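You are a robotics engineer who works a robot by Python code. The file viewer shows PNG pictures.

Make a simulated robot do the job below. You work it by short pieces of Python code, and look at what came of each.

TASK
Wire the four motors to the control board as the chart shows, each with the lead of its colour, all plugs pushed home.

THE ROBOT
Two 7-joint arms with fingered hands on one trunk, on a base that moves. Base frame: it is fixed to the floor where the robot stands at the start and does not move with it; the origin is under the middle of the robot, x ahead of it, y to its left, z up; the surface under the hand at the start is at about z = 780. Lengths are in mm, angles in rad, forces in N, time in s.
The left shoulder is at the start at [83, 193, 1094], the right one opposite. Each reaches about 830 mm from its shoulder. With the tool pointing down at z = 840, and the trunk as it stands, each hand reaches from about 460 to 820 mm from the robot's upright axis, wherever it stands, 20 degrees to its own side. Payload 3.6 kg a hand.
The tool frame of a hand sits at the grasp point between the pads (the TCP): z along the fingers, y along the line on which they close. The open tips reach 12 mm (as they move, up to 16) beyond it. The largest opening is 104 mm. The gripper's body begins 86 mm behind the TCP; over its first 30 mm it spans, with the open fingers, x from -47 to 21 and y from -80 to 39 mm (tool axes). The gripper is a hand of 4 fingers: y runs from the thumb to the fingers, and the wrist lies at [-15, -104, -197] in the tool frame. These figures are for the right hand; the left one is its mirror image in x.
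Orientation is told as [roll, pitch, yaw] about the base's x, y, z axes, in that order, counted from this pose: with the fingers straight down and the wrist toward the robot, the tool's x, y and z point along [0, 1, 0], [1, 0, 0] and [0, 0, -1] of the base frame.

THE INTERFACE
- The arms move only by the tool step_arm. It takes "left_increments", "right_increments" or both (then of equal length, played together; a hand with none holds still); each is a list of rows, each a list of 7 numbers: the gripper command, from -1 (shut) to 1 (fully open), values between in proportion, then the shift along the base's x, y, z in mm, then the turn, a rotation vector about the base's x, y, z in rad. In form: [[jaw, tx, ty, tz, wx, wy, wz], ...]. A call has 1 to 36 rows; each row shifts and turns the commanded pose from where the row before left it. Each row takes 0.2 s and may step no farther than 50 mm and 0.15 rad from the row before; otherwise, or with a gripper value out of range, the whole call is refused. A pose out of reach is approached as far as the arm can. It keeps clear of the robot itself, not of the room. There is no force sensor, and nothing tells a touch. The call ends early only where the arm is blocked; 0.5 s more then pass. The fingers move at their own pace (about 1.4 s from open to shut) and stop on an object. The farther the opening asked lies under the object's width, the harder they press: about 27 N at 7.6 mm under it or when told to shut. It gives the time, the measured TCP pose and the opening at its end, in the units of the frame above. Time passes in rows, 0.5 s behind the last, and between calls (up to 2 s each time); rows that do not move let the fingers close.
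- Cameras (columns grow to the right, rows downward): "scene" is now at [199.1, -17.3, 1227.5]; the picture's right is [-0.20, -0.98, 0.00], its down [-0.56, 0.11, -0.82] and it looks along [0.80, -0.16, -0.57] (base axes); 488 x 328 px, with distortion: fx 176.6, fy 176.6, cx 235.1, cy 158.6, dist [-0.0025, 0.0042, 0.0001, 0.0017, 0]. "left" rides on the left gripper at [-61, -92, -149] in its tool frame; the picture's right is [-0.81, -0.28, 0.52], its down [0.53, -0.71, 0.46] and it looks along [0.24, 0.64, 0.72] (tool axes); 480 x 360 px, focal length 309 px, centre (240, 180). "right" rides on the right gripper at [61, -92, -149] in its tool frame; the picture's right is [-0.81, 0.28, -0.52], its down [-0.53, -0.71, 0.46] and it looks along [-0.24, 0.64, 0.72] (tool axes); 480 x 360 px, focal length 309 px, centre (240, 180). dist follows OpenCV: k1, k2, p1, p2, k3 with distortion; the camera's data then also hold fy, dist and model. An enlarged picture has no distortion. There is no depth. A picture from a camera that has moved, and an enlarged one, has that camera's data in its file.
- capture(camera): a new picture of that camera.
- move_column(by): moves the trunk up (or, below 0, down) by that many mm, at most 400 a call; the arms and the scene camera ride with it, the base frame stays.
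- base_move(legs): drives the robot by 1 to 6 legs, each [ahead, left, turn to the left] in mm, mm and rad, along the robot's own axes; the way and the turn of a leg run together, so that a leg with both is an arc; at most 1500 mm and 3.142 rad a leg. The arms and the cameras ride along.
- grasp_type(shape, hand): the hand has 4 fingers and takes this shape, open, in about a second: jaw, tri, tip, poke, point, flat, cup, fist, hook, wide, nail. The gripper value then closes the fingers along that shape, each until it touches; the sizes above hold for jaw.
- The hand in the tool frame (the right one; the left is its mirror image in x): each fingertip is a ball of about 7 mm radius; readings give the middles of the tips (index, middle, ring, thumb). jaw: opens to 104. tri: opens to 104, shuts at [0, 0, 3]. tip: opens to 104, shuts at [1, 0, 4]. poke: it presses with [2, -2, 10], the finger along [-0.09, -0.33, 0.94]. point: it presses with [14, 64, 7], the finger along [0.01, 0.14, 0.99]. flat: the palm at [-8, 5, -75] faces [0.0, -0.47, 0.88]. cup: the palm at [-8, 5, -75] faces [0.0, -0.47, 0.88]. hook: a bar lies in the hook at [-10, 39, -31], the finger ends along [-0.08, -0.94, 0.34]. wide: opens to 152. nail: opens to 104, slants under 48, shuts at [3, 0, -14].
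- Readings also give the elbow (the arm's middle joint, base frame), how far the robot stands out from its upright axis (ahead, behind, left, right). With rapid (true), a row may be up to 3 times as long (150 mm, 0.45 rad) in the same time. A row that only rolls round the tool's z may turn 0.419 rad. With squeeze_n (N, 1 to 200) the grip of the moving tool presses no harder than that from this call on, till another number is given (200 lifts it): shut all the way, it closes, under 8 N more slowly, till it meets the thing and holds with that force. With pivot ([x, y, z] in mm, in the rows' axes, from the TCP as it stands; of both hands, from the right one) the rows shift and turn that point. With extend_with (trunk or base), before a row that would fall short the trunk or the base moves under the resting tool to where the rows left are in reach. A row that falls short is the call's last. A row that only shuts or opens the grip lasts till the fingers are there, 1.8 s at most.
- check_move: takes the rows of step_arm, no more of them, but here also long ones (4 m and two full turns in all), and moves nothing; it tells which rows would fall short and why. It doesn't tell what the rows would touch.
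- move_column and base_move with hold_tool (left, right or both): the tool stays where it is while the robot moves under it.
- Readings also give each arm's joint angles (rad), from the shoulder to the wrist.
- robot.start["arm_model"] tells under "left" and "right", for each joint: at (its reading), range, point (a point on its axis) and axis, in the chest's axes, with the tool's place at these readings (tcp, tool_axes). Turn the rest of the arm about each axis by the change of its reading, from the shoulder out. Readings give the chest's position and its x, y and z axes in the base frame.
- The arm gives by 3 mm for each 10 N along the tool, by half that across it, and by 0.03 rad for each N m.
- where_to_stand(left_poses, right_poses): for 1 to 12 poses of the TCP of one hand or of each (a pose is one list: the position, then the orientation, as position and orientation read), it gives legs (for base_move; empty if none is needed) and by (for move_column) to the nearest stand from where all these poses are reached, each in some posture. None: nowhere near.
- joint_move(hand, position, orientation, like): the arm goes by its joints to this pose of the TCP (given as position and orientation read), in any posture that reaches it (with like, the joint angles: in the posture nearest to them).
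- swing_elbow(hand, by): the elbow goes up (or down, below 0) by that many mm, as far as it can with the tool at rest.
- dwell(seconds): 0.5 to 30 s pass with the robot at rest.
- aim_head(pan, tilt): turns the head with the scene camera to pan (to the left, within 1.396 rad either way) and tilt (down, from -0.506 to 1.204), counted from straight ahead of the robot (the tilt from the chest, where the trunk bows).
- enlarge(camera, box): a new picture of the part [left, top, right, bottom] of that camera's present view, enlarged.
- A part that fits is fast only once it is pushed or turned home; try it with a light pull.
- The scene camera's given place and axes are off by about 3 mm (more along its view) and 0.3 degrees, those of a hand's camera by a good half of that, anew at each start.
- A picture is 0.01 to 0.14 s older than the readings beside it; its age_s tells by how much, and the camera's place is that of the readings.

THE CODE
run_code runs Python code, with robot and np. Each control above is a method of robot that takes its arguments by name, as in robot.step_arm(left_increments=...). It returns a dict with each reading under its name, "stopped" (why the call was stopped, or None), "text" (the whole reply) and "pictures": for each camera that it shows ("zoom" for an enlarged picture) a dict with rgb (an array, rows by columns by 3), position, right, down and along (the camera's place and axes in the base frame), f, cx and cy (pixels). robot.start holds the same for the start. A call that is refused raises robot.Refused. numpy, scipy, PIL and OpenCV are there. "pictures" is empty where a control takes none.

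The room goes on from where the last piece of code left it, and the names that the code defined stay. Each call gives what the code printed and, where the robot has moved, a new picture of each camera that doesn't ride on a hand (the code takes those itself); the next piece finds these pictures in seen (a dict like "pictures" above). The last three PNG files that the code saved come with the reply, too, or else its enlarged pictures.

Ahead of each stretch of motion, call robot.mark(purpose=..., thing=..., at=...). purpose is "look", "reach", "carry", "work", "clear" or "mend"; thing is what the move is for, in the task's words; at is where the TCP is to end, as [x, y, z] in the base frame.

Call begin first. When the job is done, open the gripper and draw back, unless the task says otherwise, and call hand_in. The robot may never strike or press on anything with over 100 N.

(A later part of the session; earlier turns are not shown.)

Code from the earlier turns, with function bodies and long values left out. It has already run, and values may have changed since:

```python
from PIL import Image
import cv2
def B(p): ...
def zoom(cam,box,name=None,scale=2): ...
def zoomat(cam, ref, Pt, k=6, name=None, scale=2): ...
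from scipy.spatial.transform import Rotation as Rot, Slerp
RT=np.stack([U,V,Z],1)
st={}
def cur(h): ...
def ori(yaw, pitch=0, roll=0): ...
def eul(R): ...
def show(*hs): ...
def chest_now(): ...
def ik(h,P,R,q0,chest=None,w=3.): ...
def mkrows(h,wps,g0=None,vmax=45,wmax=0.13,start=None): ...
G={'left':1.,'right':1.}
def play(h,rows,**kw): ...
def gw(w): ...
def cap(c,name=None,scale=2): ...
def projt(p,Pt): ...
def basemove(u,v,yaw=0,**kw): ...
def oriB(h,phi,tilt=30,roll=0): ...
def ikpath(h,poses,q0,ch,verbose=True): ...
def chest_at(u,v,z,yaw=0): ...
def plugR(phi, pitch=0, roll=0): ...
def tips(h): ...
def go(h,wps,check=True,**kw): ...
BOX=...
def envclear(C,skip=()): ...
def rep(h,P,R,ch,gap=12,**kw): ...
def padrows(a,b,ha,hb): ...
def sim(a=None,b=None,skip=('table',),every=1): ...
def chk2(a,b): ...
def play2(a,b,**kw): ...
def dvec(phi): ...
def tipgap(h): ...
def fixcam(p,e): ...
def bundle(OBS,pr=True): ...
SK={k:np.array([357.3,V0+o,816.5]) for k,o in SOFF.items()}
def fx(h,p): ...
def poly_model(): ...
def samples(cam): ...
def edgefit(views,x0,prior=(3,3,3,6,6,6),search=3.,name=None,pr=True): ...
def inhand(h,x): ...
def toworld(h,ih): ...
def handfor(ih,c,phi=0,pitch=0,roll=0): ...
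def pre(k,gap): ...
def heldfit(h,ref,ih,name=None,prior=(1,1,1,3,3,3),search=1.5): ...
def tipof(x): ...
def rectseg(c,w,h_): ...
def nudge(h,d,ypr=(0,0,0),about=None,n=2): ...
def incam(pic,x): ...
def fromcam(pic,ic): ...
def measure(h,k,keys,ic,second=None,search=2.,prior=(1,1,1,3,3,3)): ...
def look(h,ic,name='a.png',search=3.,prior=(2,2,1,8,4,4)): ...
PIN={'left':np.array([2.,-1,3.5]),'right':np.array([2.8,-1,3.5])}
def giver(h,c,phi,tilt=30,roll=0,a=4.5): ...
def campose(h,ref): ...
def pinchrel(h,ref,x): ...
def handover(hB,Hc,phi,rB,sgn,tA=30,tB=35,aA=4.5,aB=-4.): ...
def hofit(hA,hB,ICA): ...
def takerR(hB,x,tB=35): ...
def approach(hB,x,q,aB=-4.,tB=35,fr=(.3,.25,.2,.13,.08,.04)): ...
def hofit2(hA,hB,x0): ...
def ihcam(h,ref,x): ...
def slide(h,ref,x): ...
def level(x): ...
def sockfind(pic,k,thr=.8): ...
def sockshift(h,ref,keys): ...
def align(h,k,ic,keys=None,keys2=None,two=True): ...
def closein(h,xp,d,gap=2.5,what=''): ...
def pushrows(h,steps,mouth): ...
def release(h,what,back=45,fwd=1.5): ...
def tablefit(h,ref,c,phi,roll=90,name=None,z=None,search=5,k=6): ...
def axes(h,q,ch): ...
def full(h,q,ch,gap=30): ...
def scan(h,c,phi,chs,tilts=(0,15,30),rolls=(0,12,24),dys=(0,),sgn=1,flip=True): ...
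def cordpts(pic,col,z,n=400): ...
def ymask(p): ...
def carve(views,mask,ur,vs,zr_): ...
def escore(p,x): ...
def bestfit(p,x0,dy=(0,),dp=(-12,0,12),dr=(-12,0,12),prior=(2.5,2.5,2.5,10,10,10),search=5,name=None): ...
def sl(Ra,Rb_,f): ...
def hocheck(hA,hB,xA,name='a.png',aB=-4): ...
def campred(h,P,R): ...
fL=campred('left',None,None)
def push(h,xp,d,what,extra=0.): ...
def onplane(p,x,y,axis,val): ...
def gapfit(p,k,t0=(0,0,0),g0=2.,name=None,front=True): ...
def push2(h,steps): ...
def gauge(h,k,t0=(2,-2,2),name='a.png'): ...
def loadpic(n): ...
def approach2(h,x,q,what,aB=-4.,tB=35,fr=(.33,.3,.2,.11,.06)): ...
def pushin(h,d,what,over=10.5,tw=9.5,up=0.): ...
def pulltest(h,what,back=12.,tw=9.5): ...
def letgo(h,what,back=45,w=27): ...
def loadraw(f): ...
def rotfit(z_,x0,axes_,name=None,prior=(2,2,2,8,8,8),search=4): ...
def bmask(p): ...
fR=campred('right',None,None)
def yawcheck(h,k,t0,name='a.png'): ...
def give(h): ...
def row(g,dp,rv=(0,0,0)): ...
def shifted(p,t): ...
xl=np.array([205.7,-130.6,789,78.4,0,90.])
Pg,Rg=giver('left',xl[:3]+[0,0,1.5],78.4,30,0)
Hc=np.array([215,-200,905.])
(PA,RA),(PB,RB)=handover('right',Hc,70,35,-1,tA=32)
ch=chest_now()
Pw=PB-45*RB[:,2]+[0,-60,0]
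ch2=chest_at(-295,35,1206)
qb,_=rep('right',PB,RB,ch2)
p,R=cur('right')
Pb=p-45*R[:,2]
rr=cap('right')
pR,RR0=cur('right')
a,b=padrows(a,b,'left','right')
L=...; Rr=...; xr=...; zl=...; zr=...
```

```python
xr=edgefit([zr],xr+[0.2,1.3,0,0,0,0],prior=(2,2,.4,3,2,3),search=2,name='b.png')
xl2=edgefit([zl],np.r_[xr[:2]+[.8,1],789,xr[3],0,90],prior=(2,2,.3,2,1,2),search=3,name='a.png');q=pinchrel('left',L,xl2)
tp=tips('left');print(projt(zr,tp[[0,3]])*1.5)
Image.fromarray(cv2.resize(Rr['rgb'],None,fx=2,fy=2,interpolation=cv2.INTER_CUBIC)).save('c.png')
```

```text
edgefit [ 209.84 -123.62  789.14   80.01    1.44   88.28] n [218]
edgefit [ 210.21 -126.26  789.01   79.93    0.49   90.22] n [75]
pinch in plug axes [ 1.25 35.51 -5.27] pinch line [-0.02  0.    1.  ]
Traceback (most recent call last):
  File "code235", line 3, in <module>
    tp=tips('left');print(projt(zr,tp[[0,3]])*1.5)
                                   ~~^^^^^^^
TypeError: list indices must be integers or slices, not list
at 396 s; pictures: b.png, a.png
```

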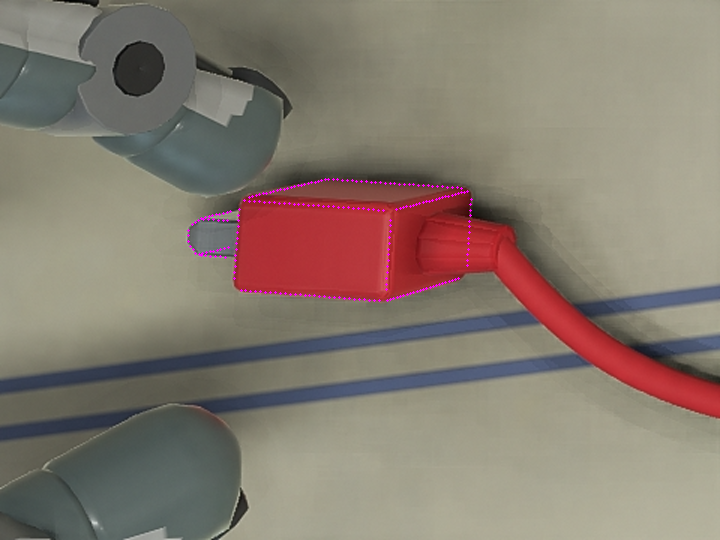

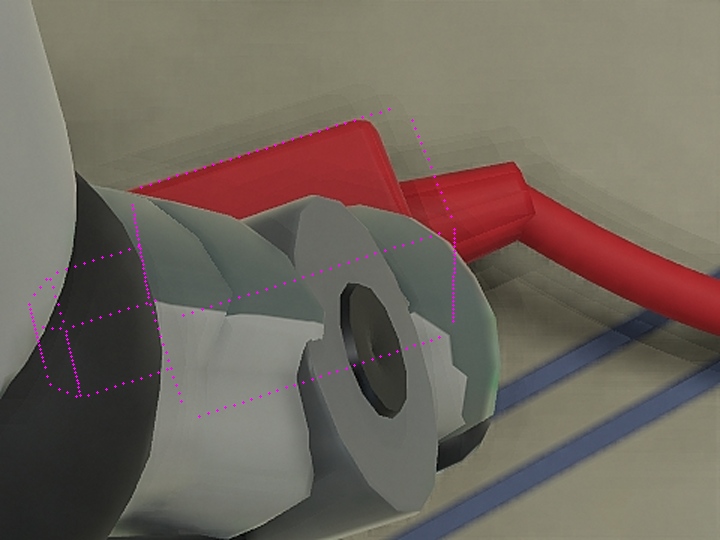

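```python
xl=np.r_[210.4,-123.5,789,80,0,90];p,R=campose('left',L);pin=p+R@PIN['left'];d=xl[:3]+4.5*dvec(80)+[0,0,2.]-pin;print(pin,d)
rows=[row(gw(w),d*[fl,fl,fz],[0,0,np.radians(1.5)*fl]) for w,fl,fz in((21,.5,.35),(19,.3,.3),(18,.2,.2),(17,0,.1),(16,0,.05))]
play('left',rows+[row(-1,[0,0,0])]*4,squeeze_n=14)
print(tipgap('left'),np.round(tips('left'),1));give('left')
L=cap('left');Rr=cap('right')
zl=fx('left',zoomat('left',L,xl[:3],6));xa=bestfit(zl,xl,dp=(0,),dr=(-5,0,5),prior=(2,2,1,6,5,6),search=3,name='a.png');q=pinchrel('left',L,xa)
zoomat('right',Rr,xl[:3]+[0,0,5],6,'b.png');
```

```text
[ 205.43 -123.83  824.53] [  5.75   4.77 -33.53]
23.9 [[ 223.1 -125.2  789.3]
 [ 216.1  -84.5  836.1]
 [ 215.4  -66.6  834.8]
 [ 199.8 -119.7  790.4]]
give [ 0.1 -1.   0.6]
scores [6.05, 5.91, 5.74]
edgefit [ 211.64 -124.17  790.7    78.14    2.79   87.24] n [173]
pinch in plug axes [ 4.66 -1.14 -1.74] pinch line [ 0.03 -0.05  1.  ]
at 399 s; pictures: scene, a.png, b.png
```

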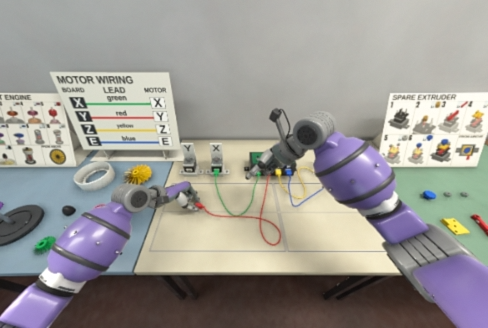

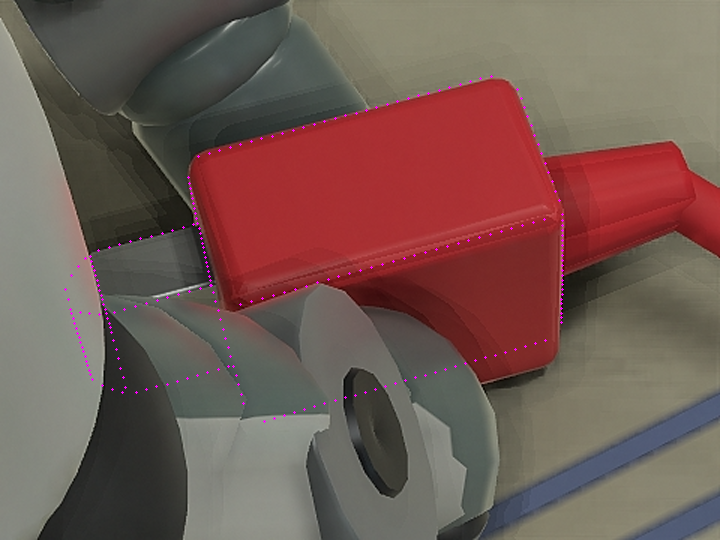

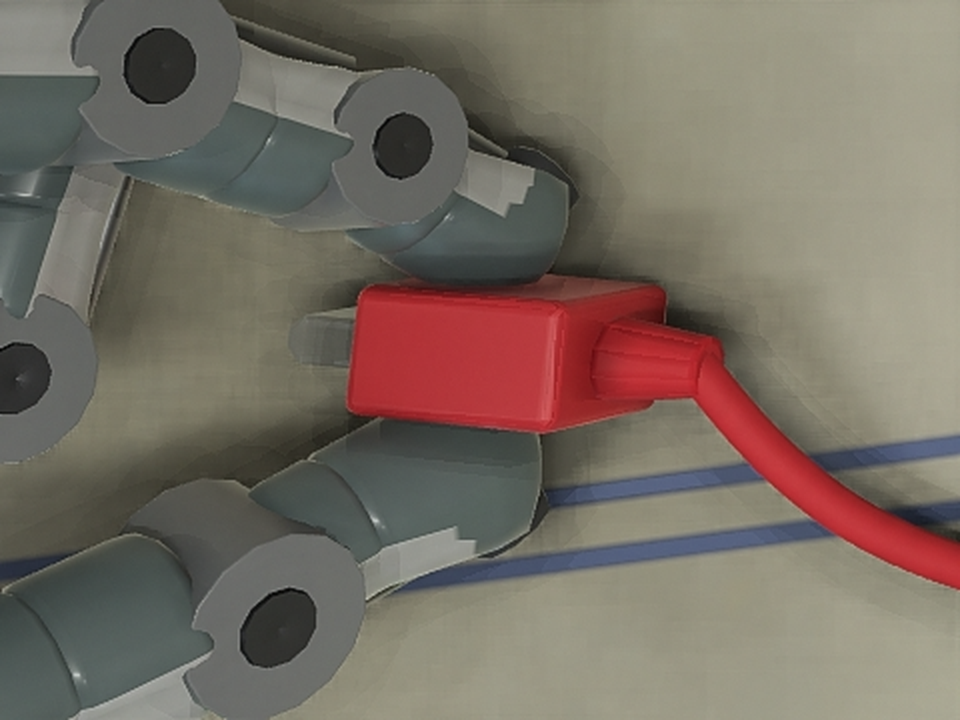

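```python
ICA=incam(zl,xa);p,R=cur('left')
Hc=np.array([218,-200,925.]);(PA,RA),(PB,RB)=handover('right',Hc,70,35,-1,tA=32)
wl=[(p+[0,0,8],None,-1,8),(p+[0,-3,40],sl(R,RA,.08),-1,16),(PA+[0,20,-20],sl(R,RA,.75),-1,24),(PA,RA,-1,14)]
a=mkrows('left',wl);sim(a,None)
qq,_,_=ik('left',PA,RA,np.array([.41,.19,-.02,1.8,1.71,-.72,-1.1]),chest_now());print(envclear(full('left',qq,chest_now(),12)))
robot.mark(purpose='carry',thing='red lead, free plug',at=list(B(PA)))
if go('left',wl,squeeze_n=18):
    show();print(tipgap('left'))
    L=cap('left');Rr=cap('right')
    x0=fromcam(fx('left',L),ICA);zl=fx('left',zoomat('left',L,x0[:3],5));xa=rotfit(zl,x0,[(a_,b_) for a_ in(-6,6) for b_ in(-16,-8,0,8,16)],name='a.png',prior=(1.5,1.5,1.5,8,8,8),search=3);pinchrel('left',L,xa);print(x0)
    zr=fx('right',zoomat('right',Rr,xa[:3],6));xr=rotfit(zr,xa,[(a_,b_) for a_ in(-6,6) for b_ in(-6,6)],name='b.png',prior=(2.5,2.5,2.5,6,6,6),search=6)
```

```text
sim 13 {'pair': (78.9, (0, 7), 12), 'left': (85.2, 'btmX', 4, 0), 'right': (118.5, 'btbX', 2, 0)} ikerr {'left': np.float64(0.0), 'right': 0}
    left [ 0.44  0.35 -0.16  1.85  1.79 -0.55 -1.04] elb [-202.   40.  904.]
    right [ 1.17  0.48 -0.6   1.78  0.97 -1.58  1.48] elb [ -24. -579. 1001.]
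[(76.4, 'table', 30), (136.6, 'btmX', 7), (145.8, 'plmX', 7)]
left p [ 219.1  -195.91  931.3 ] ypr [-19.37 -55.35 -32.49] w 6.1 q [0.454, 0.391, -0.199, 1.847, 1.845, -0.497, -1.065] elb [-201.91   48.2   907.2 ]
right p [ 225.24 -299.45  936.8 ] ypr [-19.65  35.18  35.7 ] w 35.2 q [1.166, 0.483, -0.604, 1.777, 0.969, -1.578, 1.478] elb [ -28.32 -577.49 1001.2 ]
base [-297.91 -255.38] 0.003 chest [-249.07 -256.15 1207.5 ] pitch 0.403 stopped None t 401.7
21.6
scores [5.72, 5.6, 5.43, 5.27, 5.09]
edgefit [ 217.47 -198.92  931.42   69.7    -0.12   39.5 ] n [161]
pinch in plug axes [ 4.17 -2.39  0.14] pinch line [0.01 0.08 1.  ]
[ 218.77 -199.83  932.24   65.5     1.77   31.75]
scores [5.44, 5.13, 4.98, 3.62]
edgefit [ 219.48 -204.15  934.4    70.36    4.53   38.96] n [154]
at 402 s; pictures: scene, a.png, b.png
```

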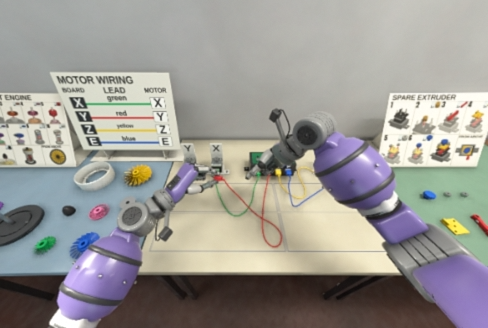

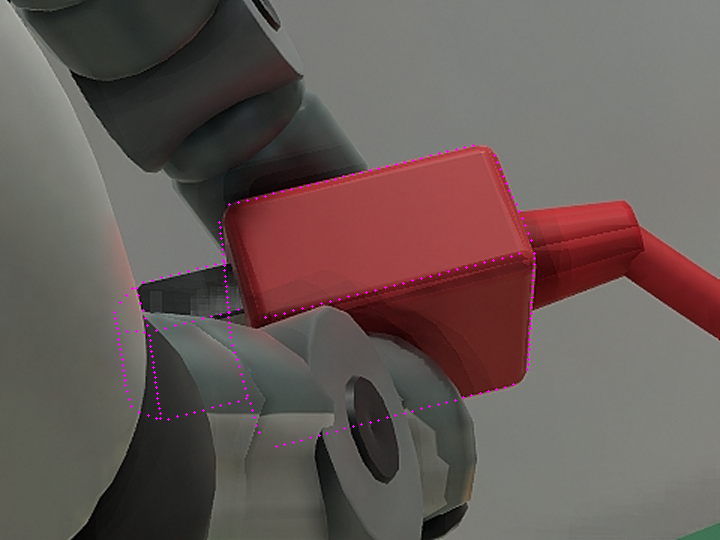

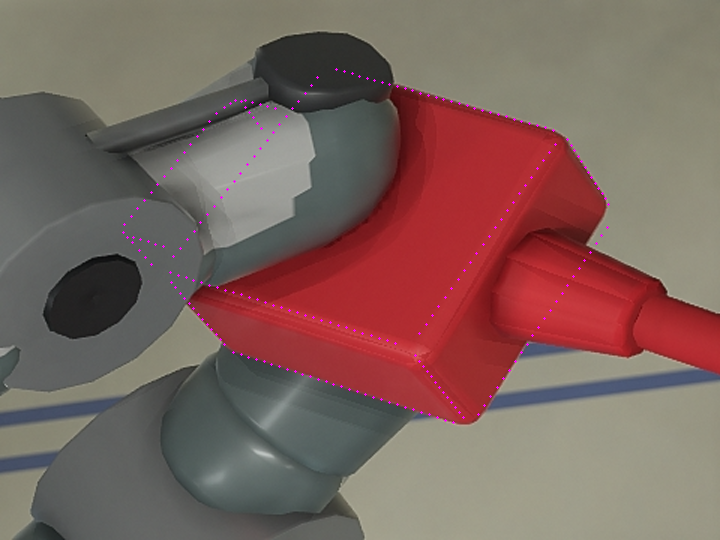

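```python
ICA=incam(zl,xa);xm=np.r_[xa[:3]*.7+xr[:3]*.3,(xa[3:]+xr[3:])/2]
RB=takerR('right',xm,35);PB=xm[:3]-4*plugR(*xm[3:])[:,0]-RB@PIN['right'];print(PB,eul(RB))
wps=[(PB-42*RB[:,2],RB,gw(34),24)];b=mkrows('right',wps);sim(None,b);b2=mkrows('right',wps+[(PB,RB,gw(34),25)]);sim(None,b2)
t=robot.check_move(right_increments=b2)['text'];print(t[:60])
if 'short' not in t:
    robot.mark(purpose='reach',thing='red lead, free plug (handover)',at=list(B(PB)))
    play('right',b,squeeze_n=200)
    xA,xB,q,q2=hofit('left','right',ICA)
```

```text
[ 216.72 -208.81  932.98] [-21.77  39.2   32.15]
sim 3 {'pair': (28.6, (2, 7), 2), 'left': (137.0, 'btmX', 7, 0), 'right': (126.3, 'board', 4, 0)} ikerr {'left': 0, 'right': np.float64(0.0)}
    left [ 0.45  0.39 -0.2   1.85  1.84 -0.5  -1.06] elb [-200.   50.  909.]
    right [ 1.3   0.31 -0.68  1.66  0.95 -1.69  1.59] elb [  12. -527. 1018.]
sim 5 {'pair': (11.4, (2, 7), 4), 'left': (137.0, 'btmX', 7, 0), 'right': (125.2, 'btmX', 0, 4)} ikerr {'left': 0, 'right': np.float64(0.0)}
    left [ 0.45  0.39 -0.2   1.85  1.84 -0.5  -1.06] elb [-200.   50.  909.]
    right [ 1.25  0.27 -0.74  1.67  0.88 -1.64  1.63] elb [   5. -512. 1003.]
every row is in reach
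right fingertips at the last pose, as 
edgefit [ 216.84 -200.04  930.48   69.59   -0.3    39.37] n [160]
edgefit [ 219.53 -202.34  932.41   68.86   -0.69   39.57] n [158]
giver: pinch in plug axes [ 3.88 -2.62  0.37] pinch line [0.02 0.08 1.  ]
taker: pinch in plug axes [-24.53   1.56  33.91] pinch line [-0.02 -1.    0.01]
taker by giver cam: pinch in plug axes [-26.18   0.24  37.18] pinch line [-0.02 -1.    0.01]
at 403 s; pictures: scene, a.png, b.png
```

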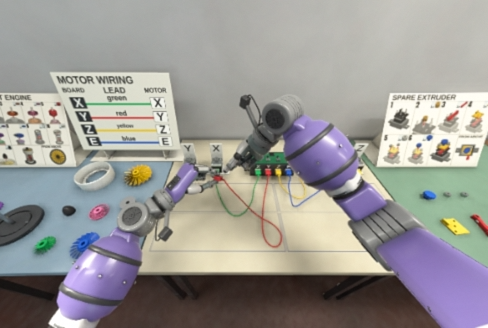

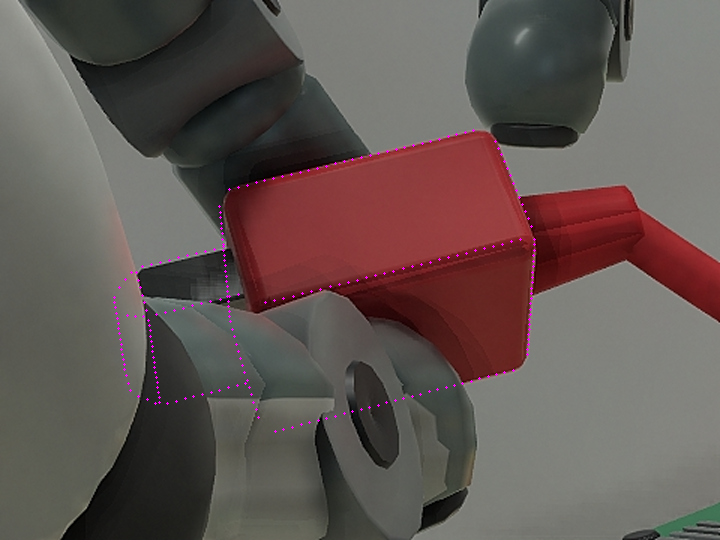

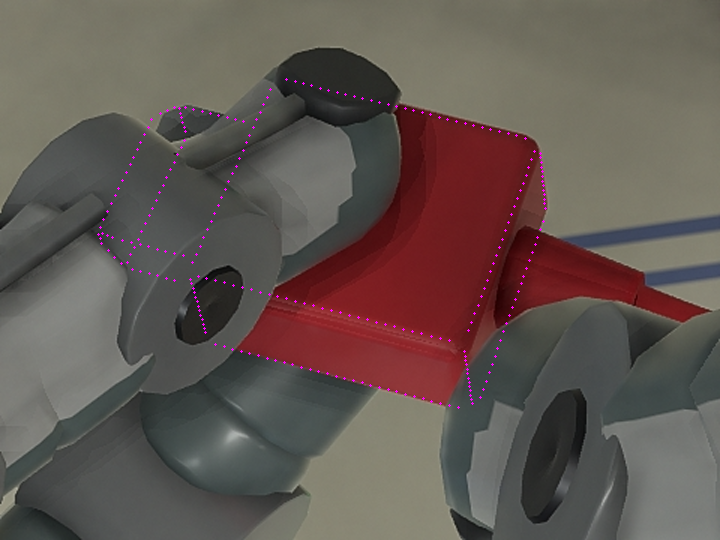

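```python
xm=(xA+xB)/2
approach('right',xm,(q+q2)/2-[0,0,.6],aB=-3.)
rA=cap('left');zA=fx('left',zoomat('left',rA,xA[:3],5));xA=edgefit([zA],fromcam(zA,ICA),prior=(1,1,1,3,3,3),search=2)
rB=cap('right');zB=fx('right',zoomat('right',rB,xm[:3],5));xB=edgefit([zB],xm,prior=(1.5,1.5,1.5,3,3,3),search=3,name='b.png');q=pinchrel('right',rB,xB)
hocheck('left','right',xA,'a.png',aB=-3)
```

```text
edgefit [ 216.77 -200.36  930.42   66.99    0.43   40.37] n [153]
edgefit [ 220.23 -202.01  933.57   68.63   -1.4    39.52] n [190]
pinch in plug axes [-3.19 -0.65 -1.21] pinch line [ 0. -1. -0.]
index [ -4.29 -26.75   1.13] thumb [-8.04 21.04  1.45]
at 405 s; pictures: scene, b.png, a.png
```

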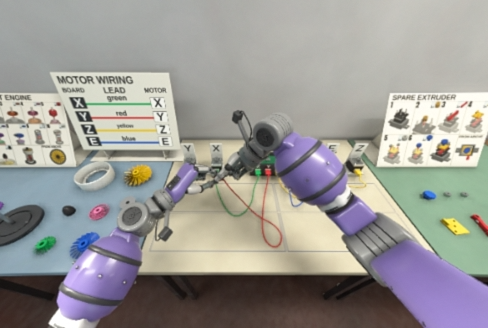

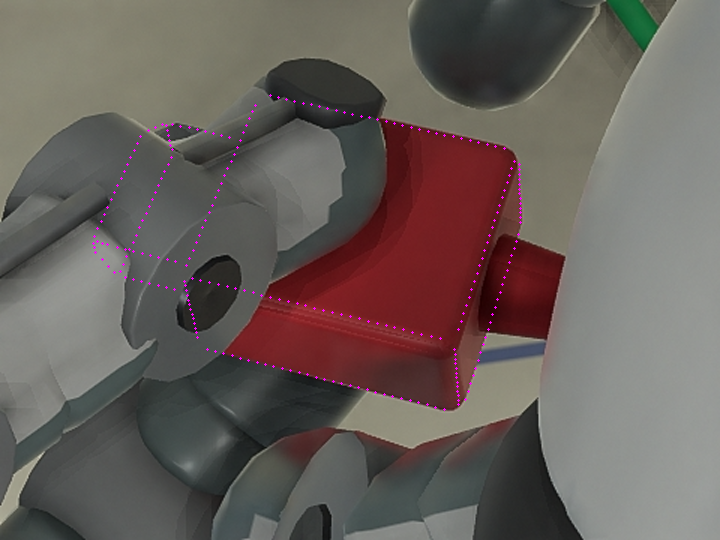

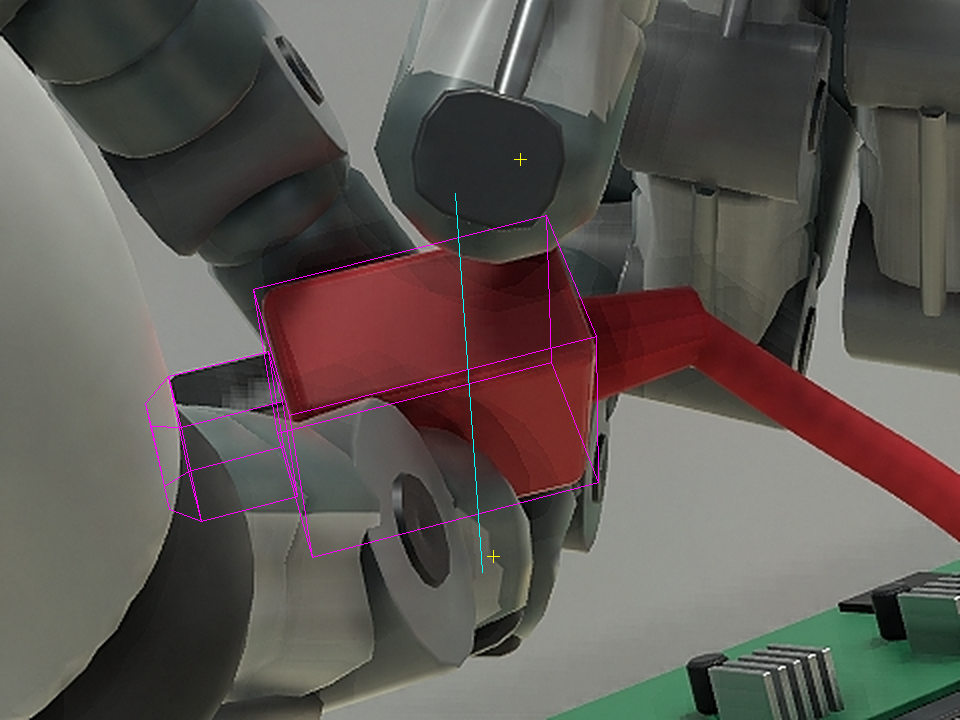

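```python
Rp=plugR(*xA[3:])
play('right',[row(gw(28),Rp@[1.3,1.2,-.3])]+[row(-1,[0,0,0])]*4)
print(tipgap('right'),st['right_fingertips'],tipgap('left'))
L=cap('left');Rr=cap('right');zoomat('left',L,xA[:3],5,'a.png');zoomat('right',Rr,xB[:3],5,'b.png');
```

```text
27.7 [[1.0, 14.4, 4.3], [-8.4, -3.3, -58.3], [-25.0, -5.8, -65.0], [-0.3, -13.2, 2.6]] 21.6
at 407 s; pictures: scene, a.png, b.png
```

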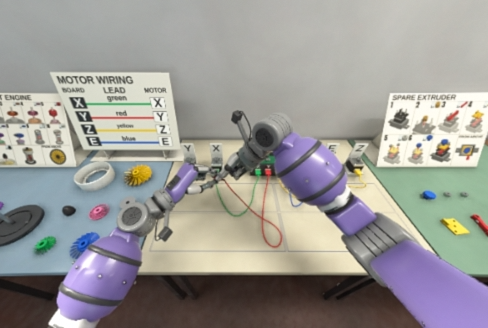

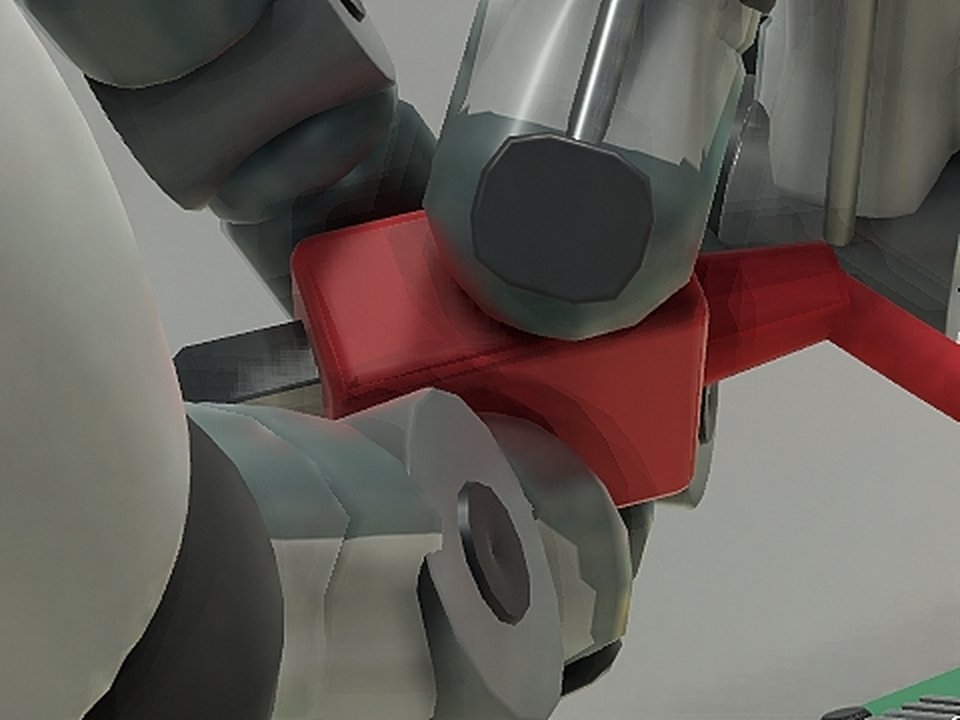

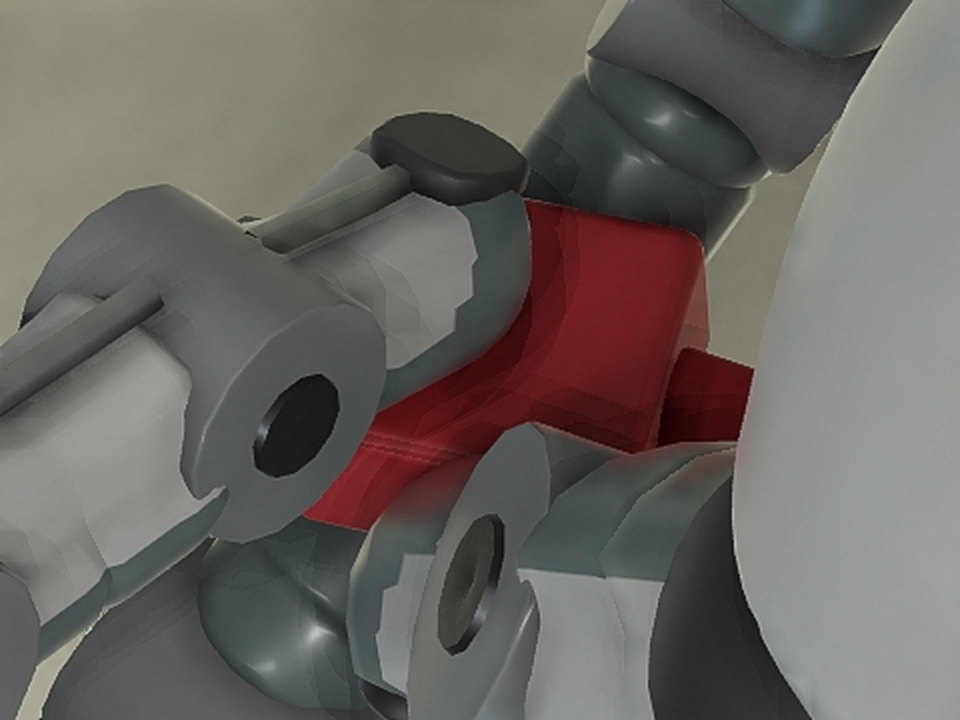

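```python
pL,RL=cur('left');Pb=pL-55*RL[:,2];PLp=np.array([205,-115,925.]);RLp=ori(-25,-35,-30)
robot.mark(purpose='clear',thing='red lead, free plug',at=list(B(PLp)))
a=[[gw(26),0,0,0,0,0,0]]*3+mkrows('left',[(pL-40*RL[:,2],None,gw(26),14),(PLp,RLp,gw(24),22)],g0=gw(26));sim(a,None)
play('left',a)
Rr=cap('right');zz=fx('right',zoomat('right',Rr,xB[:3]+5*dvec(69),5))
xh=bestfit(zz,xB,dp=(-5,5),dr=(-5,5),prior=(1.5,1.5,1.5,6,6,6),search=3,name='a.png');xh=slide('right',Rr,xh);pinchrel('right',Rr,xh)
IH=ihcam('right',Rr,xh);IC=incam(zz,xh);print(tipgap('right'))
P1,R1=handfor(IH,pre('mY',12));print(P1,eul(R1));show()
ZS=zoom('scene',[0,130,200,264],'b.png')
```

```text
sim 9 {'pair': (8.0, (7, 0), 0), 'left': (136.3, 'btmX', 7, 0), 'right': (133.5, 'motX', 4, 0)} ikerr {'left': np.float64(0.0), 'right': 0}
    left [ 0.53  0.79 -0.24  1.89  1.7  -0.58 -0.49] elb [-184.  154.  979.]
    right [ 1.22  0.28 -0.7   1.69  0.88 -1.6   1.62] elb [  -2. -515.  995.]
scores [6.22, 6.19, 6.18, 6.17]
edgefit [ 218.93 -203.67  934.44   71.59    1.66   37.68] n [186]
slide 2.01
pinch in plug axes [-1.65  0.15 -1.24] pinch line [-0.   -1.   -0.03]
27.8
[318.98 -67.06 816.25] [-90.2    1.87  38.15]
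left p [ 205.79 -112.71  923.2 ] ypr [-24.75 -35.01 -30.08] w 22.6 q [0.538, 0.819, -0.26, 1.892, 1.733, -0.557, -0.501] elb [-182.4  160.8  983.9]
right p [ 215.36 -207.8   932.3 ] ypr [-20.05  39.59  35.7 ] w 11.5 q [1.216, 0.276, -0.705, 1.693, 0.883, -1.602, 1.62] elb [  -0.54 -515.8   993.3 ]
base [-297.91 -255.38] 0.003 chest [-250.53 -255.6  1206.  ] pitch 0.404 stopped None t 410.8
at 411 s; pictures: scene, a.png, b.png
```

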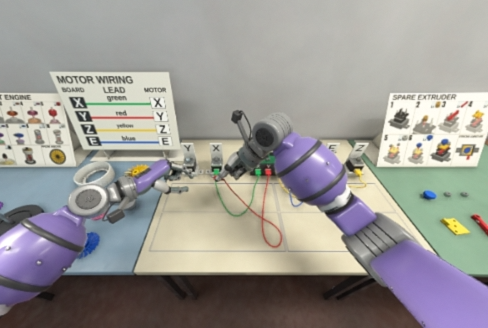

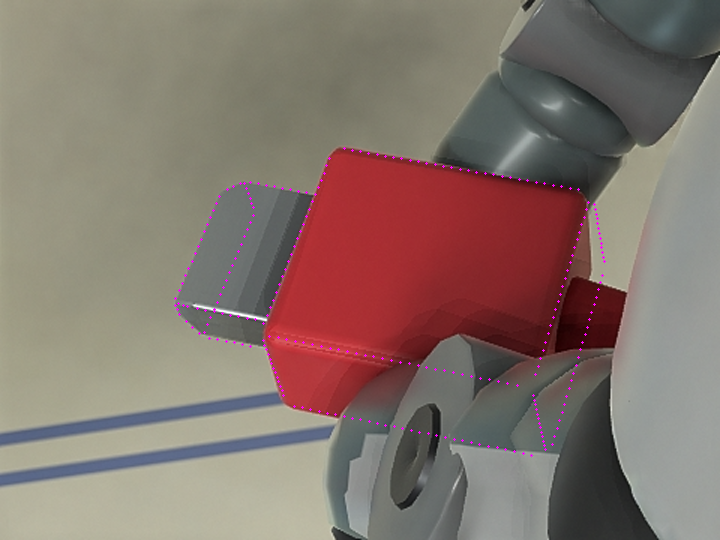

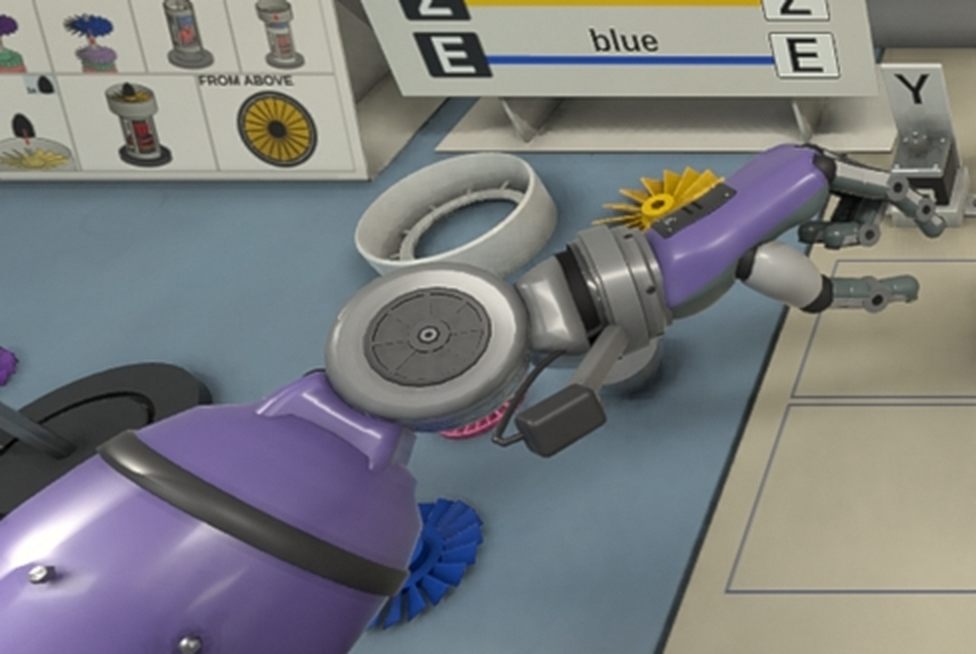

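```python
BOX['pole']=([135,425,780],[165,455,950])
ch2=chest_at(-298,35,1206)
print(envclear(full('left',np.array(st['left_joint angles']),ch2,24),skip=('table',)))
pL,RL=cur('left');print(fL(pL+[0,290,0],RL,SK['mY']))
robot.mark(purpose='carry',thing='red plug to motor Y',at=list(B(P1)))
basemove(-298,35,hold_tool='right');show();print(tipgap('right'))
L=cap('left','a.png');Rr=cap('right','b.png')
```

```text
[(58.5, 'pole', 49), (128.0, 'ring', 7), (150.3, 'fan', 7)]
[326. 215. 481.]
left p [205.83 169.16 924.5 ] ypr [-24.75 -35.12 -30.31] w 22.6 q [0.534, 0.817, -0.26, 1.888, 1.737, -0.559, -0.506] elb [-181.88  440.37  983.6 ]
right p [ 217.26 -215.17  931.7 ] ypr [-20.05  39.59  35.81] w 11.3 q [1.037, 0.817, -0.326, 1.595, 1.293, -1.59, 1.07] elb [ -85.22 -386.05 1029.1 ]
base [-289.5    26.66] 0.004 chest [-247.66   27.77 1208.4 ] pitch 0.403 stopped None t 417.0
27.8
at 417 s; pictures: scene, a.png, b.png
```

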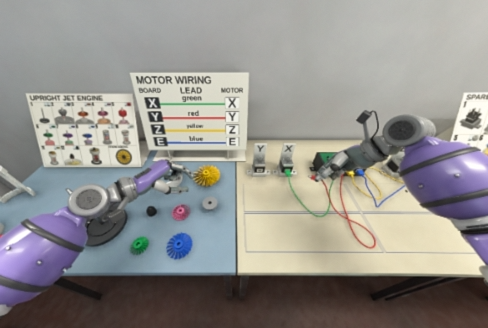

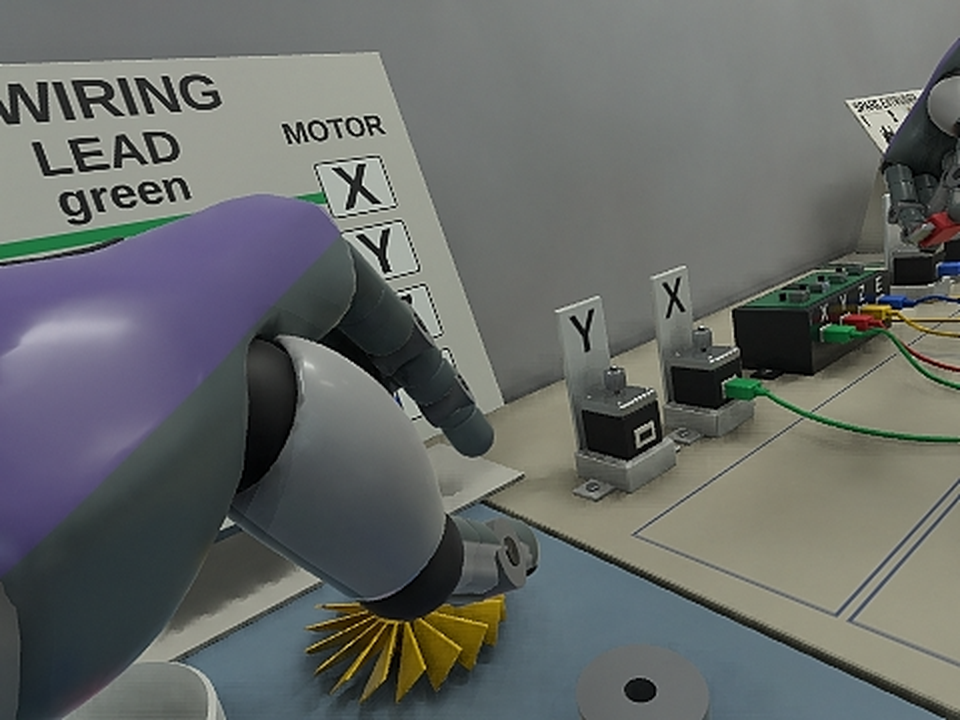

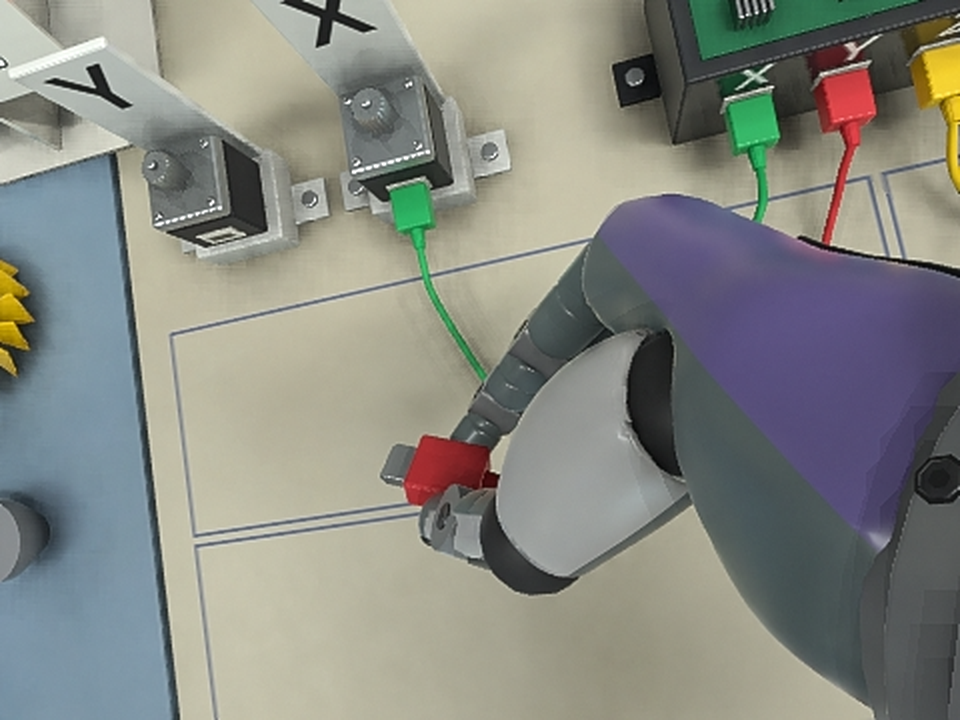

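```python
pR,RR0=cur('right')
wps=[([245,-130,905],sl(RR0,R1,.5),-1,24),(P1+[-42,-6,30],R1,-1,22),(P1+[-12,0,6],R1,-1,16),(P1,R1,-1,7)]
b=mkrows('right',wps);sim(None,b)
Rt=Rot.from_rotvec(R1[:,2]*np.radians(12)).as_matrix()@R1
b2=mkrows('right',wps+[(P1+[33,1,0],Rt,-1,20)]);sim(None,b2)
t=robot.check_move(right_increments=b2)['text'];print(t[:200])
if 'short' not in t:
    play('right',b);show()
    xp,d,IC=align('right','mY',IC,['mY'],['mY'])
    cap('left','c.png')
```

```text
sim 17 {'pair': (75.4, (0, 26), 16), 'left': (48.3, 'pole', 26, 0), 'right': (25.9, 'pedY', 0, 16)} ikerr {'left': 0, 'right': np.float64(0.0)}
    left [ 0.53  0.82 -0.26  1.89  1.74 -0.56 -0.51] elb [-182.  443.  984.]
    right [ 1.11  0.08 -0.91  1.28 -0.32 -1.72  2.52] elb [ -23. -168.  964.]
sim 19 {'pair': (72.0, (0, 26), 17), 'left': (48.3, 'pole', 26, 0), 'right': (-5.5, 'motY', 7, 18)} ikerr {'left': 0, 'right': np.float64(0.0)}
    left [ 0.53  0.82 -0.26  1.89  1.74 -0.56 -0.51] elb [-182.  443.  984.]
    right [ 1.21 -0.03 -0.79  1.02 -0.26 -1.65  2.63] elb [   1. -135.  990.]
every row is in reach
right fingertips at the last pose, as now bent (base frame): [[930.0, 31.0, 812.0], [897.0, 64.0, 858.0], [884.0, 75.0, 854.0], [943.0, 54.0, 817.0]]
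left p [205.76 169.57 924.5 ] ypr [-24.75 -35.12 -30.31] w 22.6 q [0.536, 0.817, -0.26, 1.89, 1.735, -0.559, -0.504] elb [-181.88  440.37  983.6 ]
right p [318.02 -66.01 816.3 ] ypr [-90.18   1.89  37.99] w 11.1 q [1.124, 0.086, -0.923, 1.278, -0.295, -1.728, 2.532] elb [ -21.23 -167.35  962.3 ]
base [-289.45   26.79] 0.004 chest [-247.68   28.31 1208.2 ] pitch 0.403 stopped None t 421.0
edgefit [325.42 -64.13 818.01   0.76   0.13   0.79] n [189]
   slip [ 0.23  0.36  0.27  0.67 -0.12  0.84]
mY 0.96 | shift [ 0.46 -1.95  1.36]
   d [-12.04   4.29   0.1 ]
mY 0.97 | shift [-0.66 -0.65  0.1 ]
edgefit [323.67 -62.03 816.11   0.38  -1.37   0.61] n [155]
   d [-12.68   4.96  -0.  ]
=> tip - socket [-11.76   3.92  -0.56] sd [0.36 0.39 0.51] ypr [0.76 0.13 0.79]
at 421 s; pictures: scene, a.png, b.png, c.png
```

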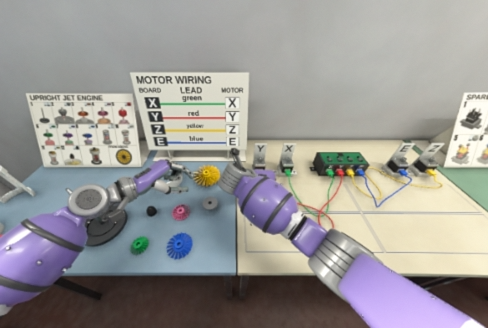

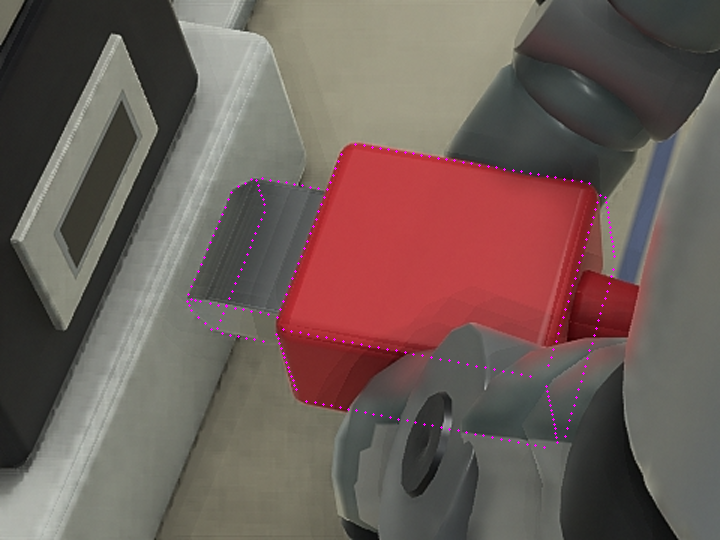

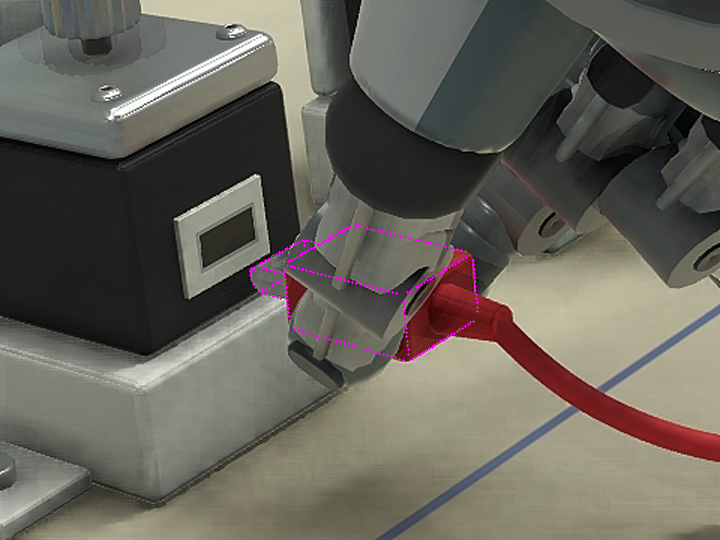

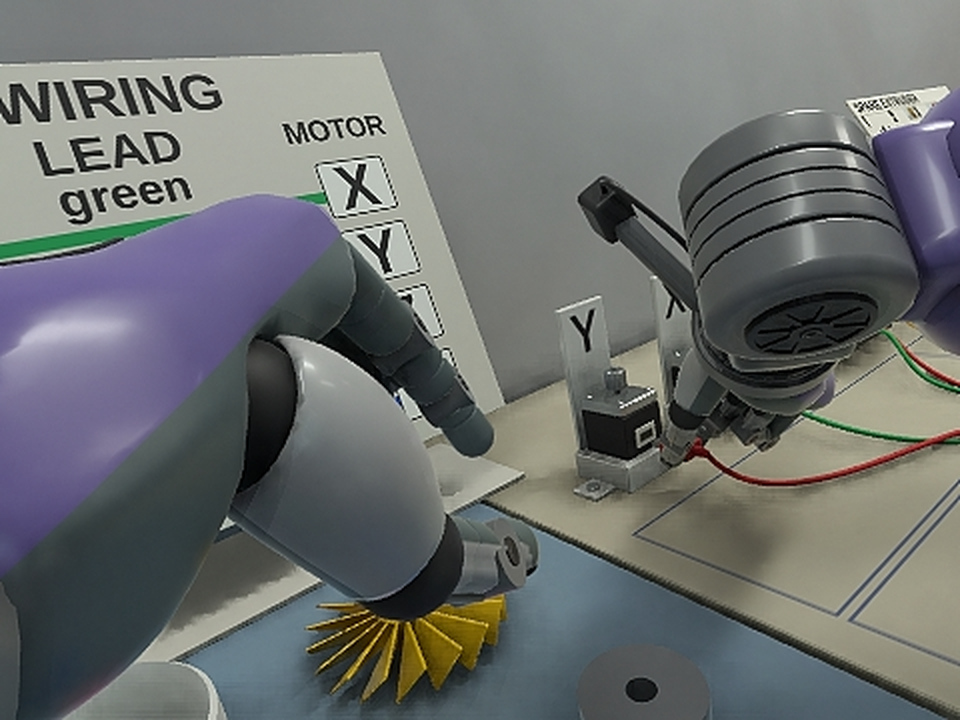

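```python
t2L,C2L=sockshift('left',cap('left'),['mY'])
closein('right',xp,d,3.5,'red plug to motor Y')
xp,d,IC=align('right','mY',IC,['mY'],['mY'])
```

```text
mY 0.97 | shift [-0.66 -0.65  0.1 ]
edgefit [334.12 -67.83 818.35   0.59  -0.45   0.19] n [209]
   slip [-0.03  0.09  0.12  0.36 -0.47 -0.18]
mY 0.9 | shift [ 1.08 -2.11  1.69]
   d [-3.96  0.68  0.32]
mY 0.82 | shift [-0.58 -0.6   0.12]
edgefit [331.86 -66.02 816.18  -0.17  -1.37   0.04] n [153]
   d [-4.56  0.71  0.04]
=> tip - socket [-3.81  0.3  -0.28] sd [0.33 0.37 0.49] ypr [ 0.59 -0.45  0.19]
at 422 s; pictures: scene, a.png, b.png
```

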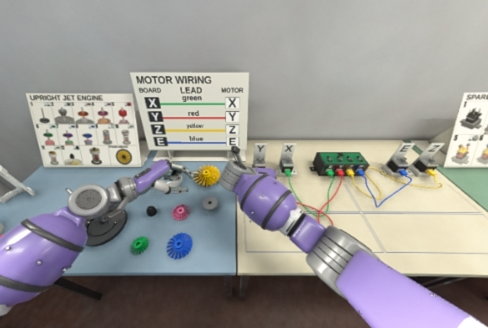

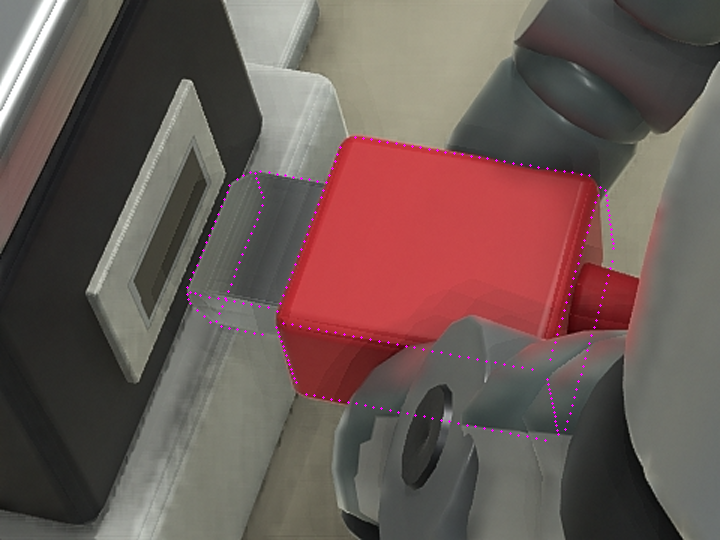

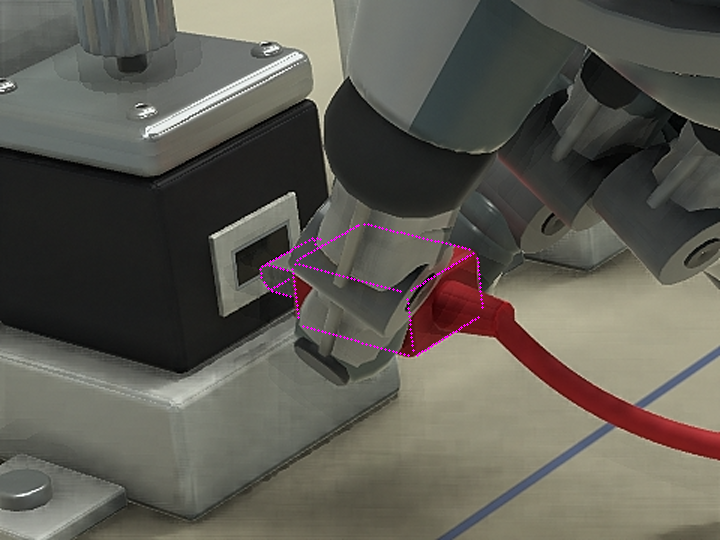

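```python
h='right';p0=cur(h)[0];robot.mark(purpose='work',thing='red plug into motor Y',at=list(B(p0+[13.2,0,0])))
push2(h,[(2.3,-.3,.3,0),(1.5,0,.1,0),(1.5,0,0,0),(1.6,0,0,0),(1.6,0,0,0)]+[(1.8,.1,0,1.2)]*8)
print(cur(h)[0]-p0,tipgap(h),st['stopped']);give(h)
rr=cap('right');a=zoomat('right',rr,SK['mY']-[10,0,0],6);b=zoomat('left',cap('left'),SK['mY']-[10,0,0],6)
Image.fromarray(cv2.resize(np.hstack([a['rgb'],b['rgb']]),None,fx=1.5,fy=1.5,interpolation=cv2.INTER_CUBIC)).save('b.png')
g=gauge('right','mY',t0=(1,-2,1.7),name='a.png')
```

```text
[15.86  1.56  0.4 ] 27.9 None
give [ 7.3 -0.3  0.6]
mY gap by top edge, side edge [0.05, -0.15] shift [ 2.37 -4.05  2.96]
at 425 s; pictures: scene, b.png, a.png
```

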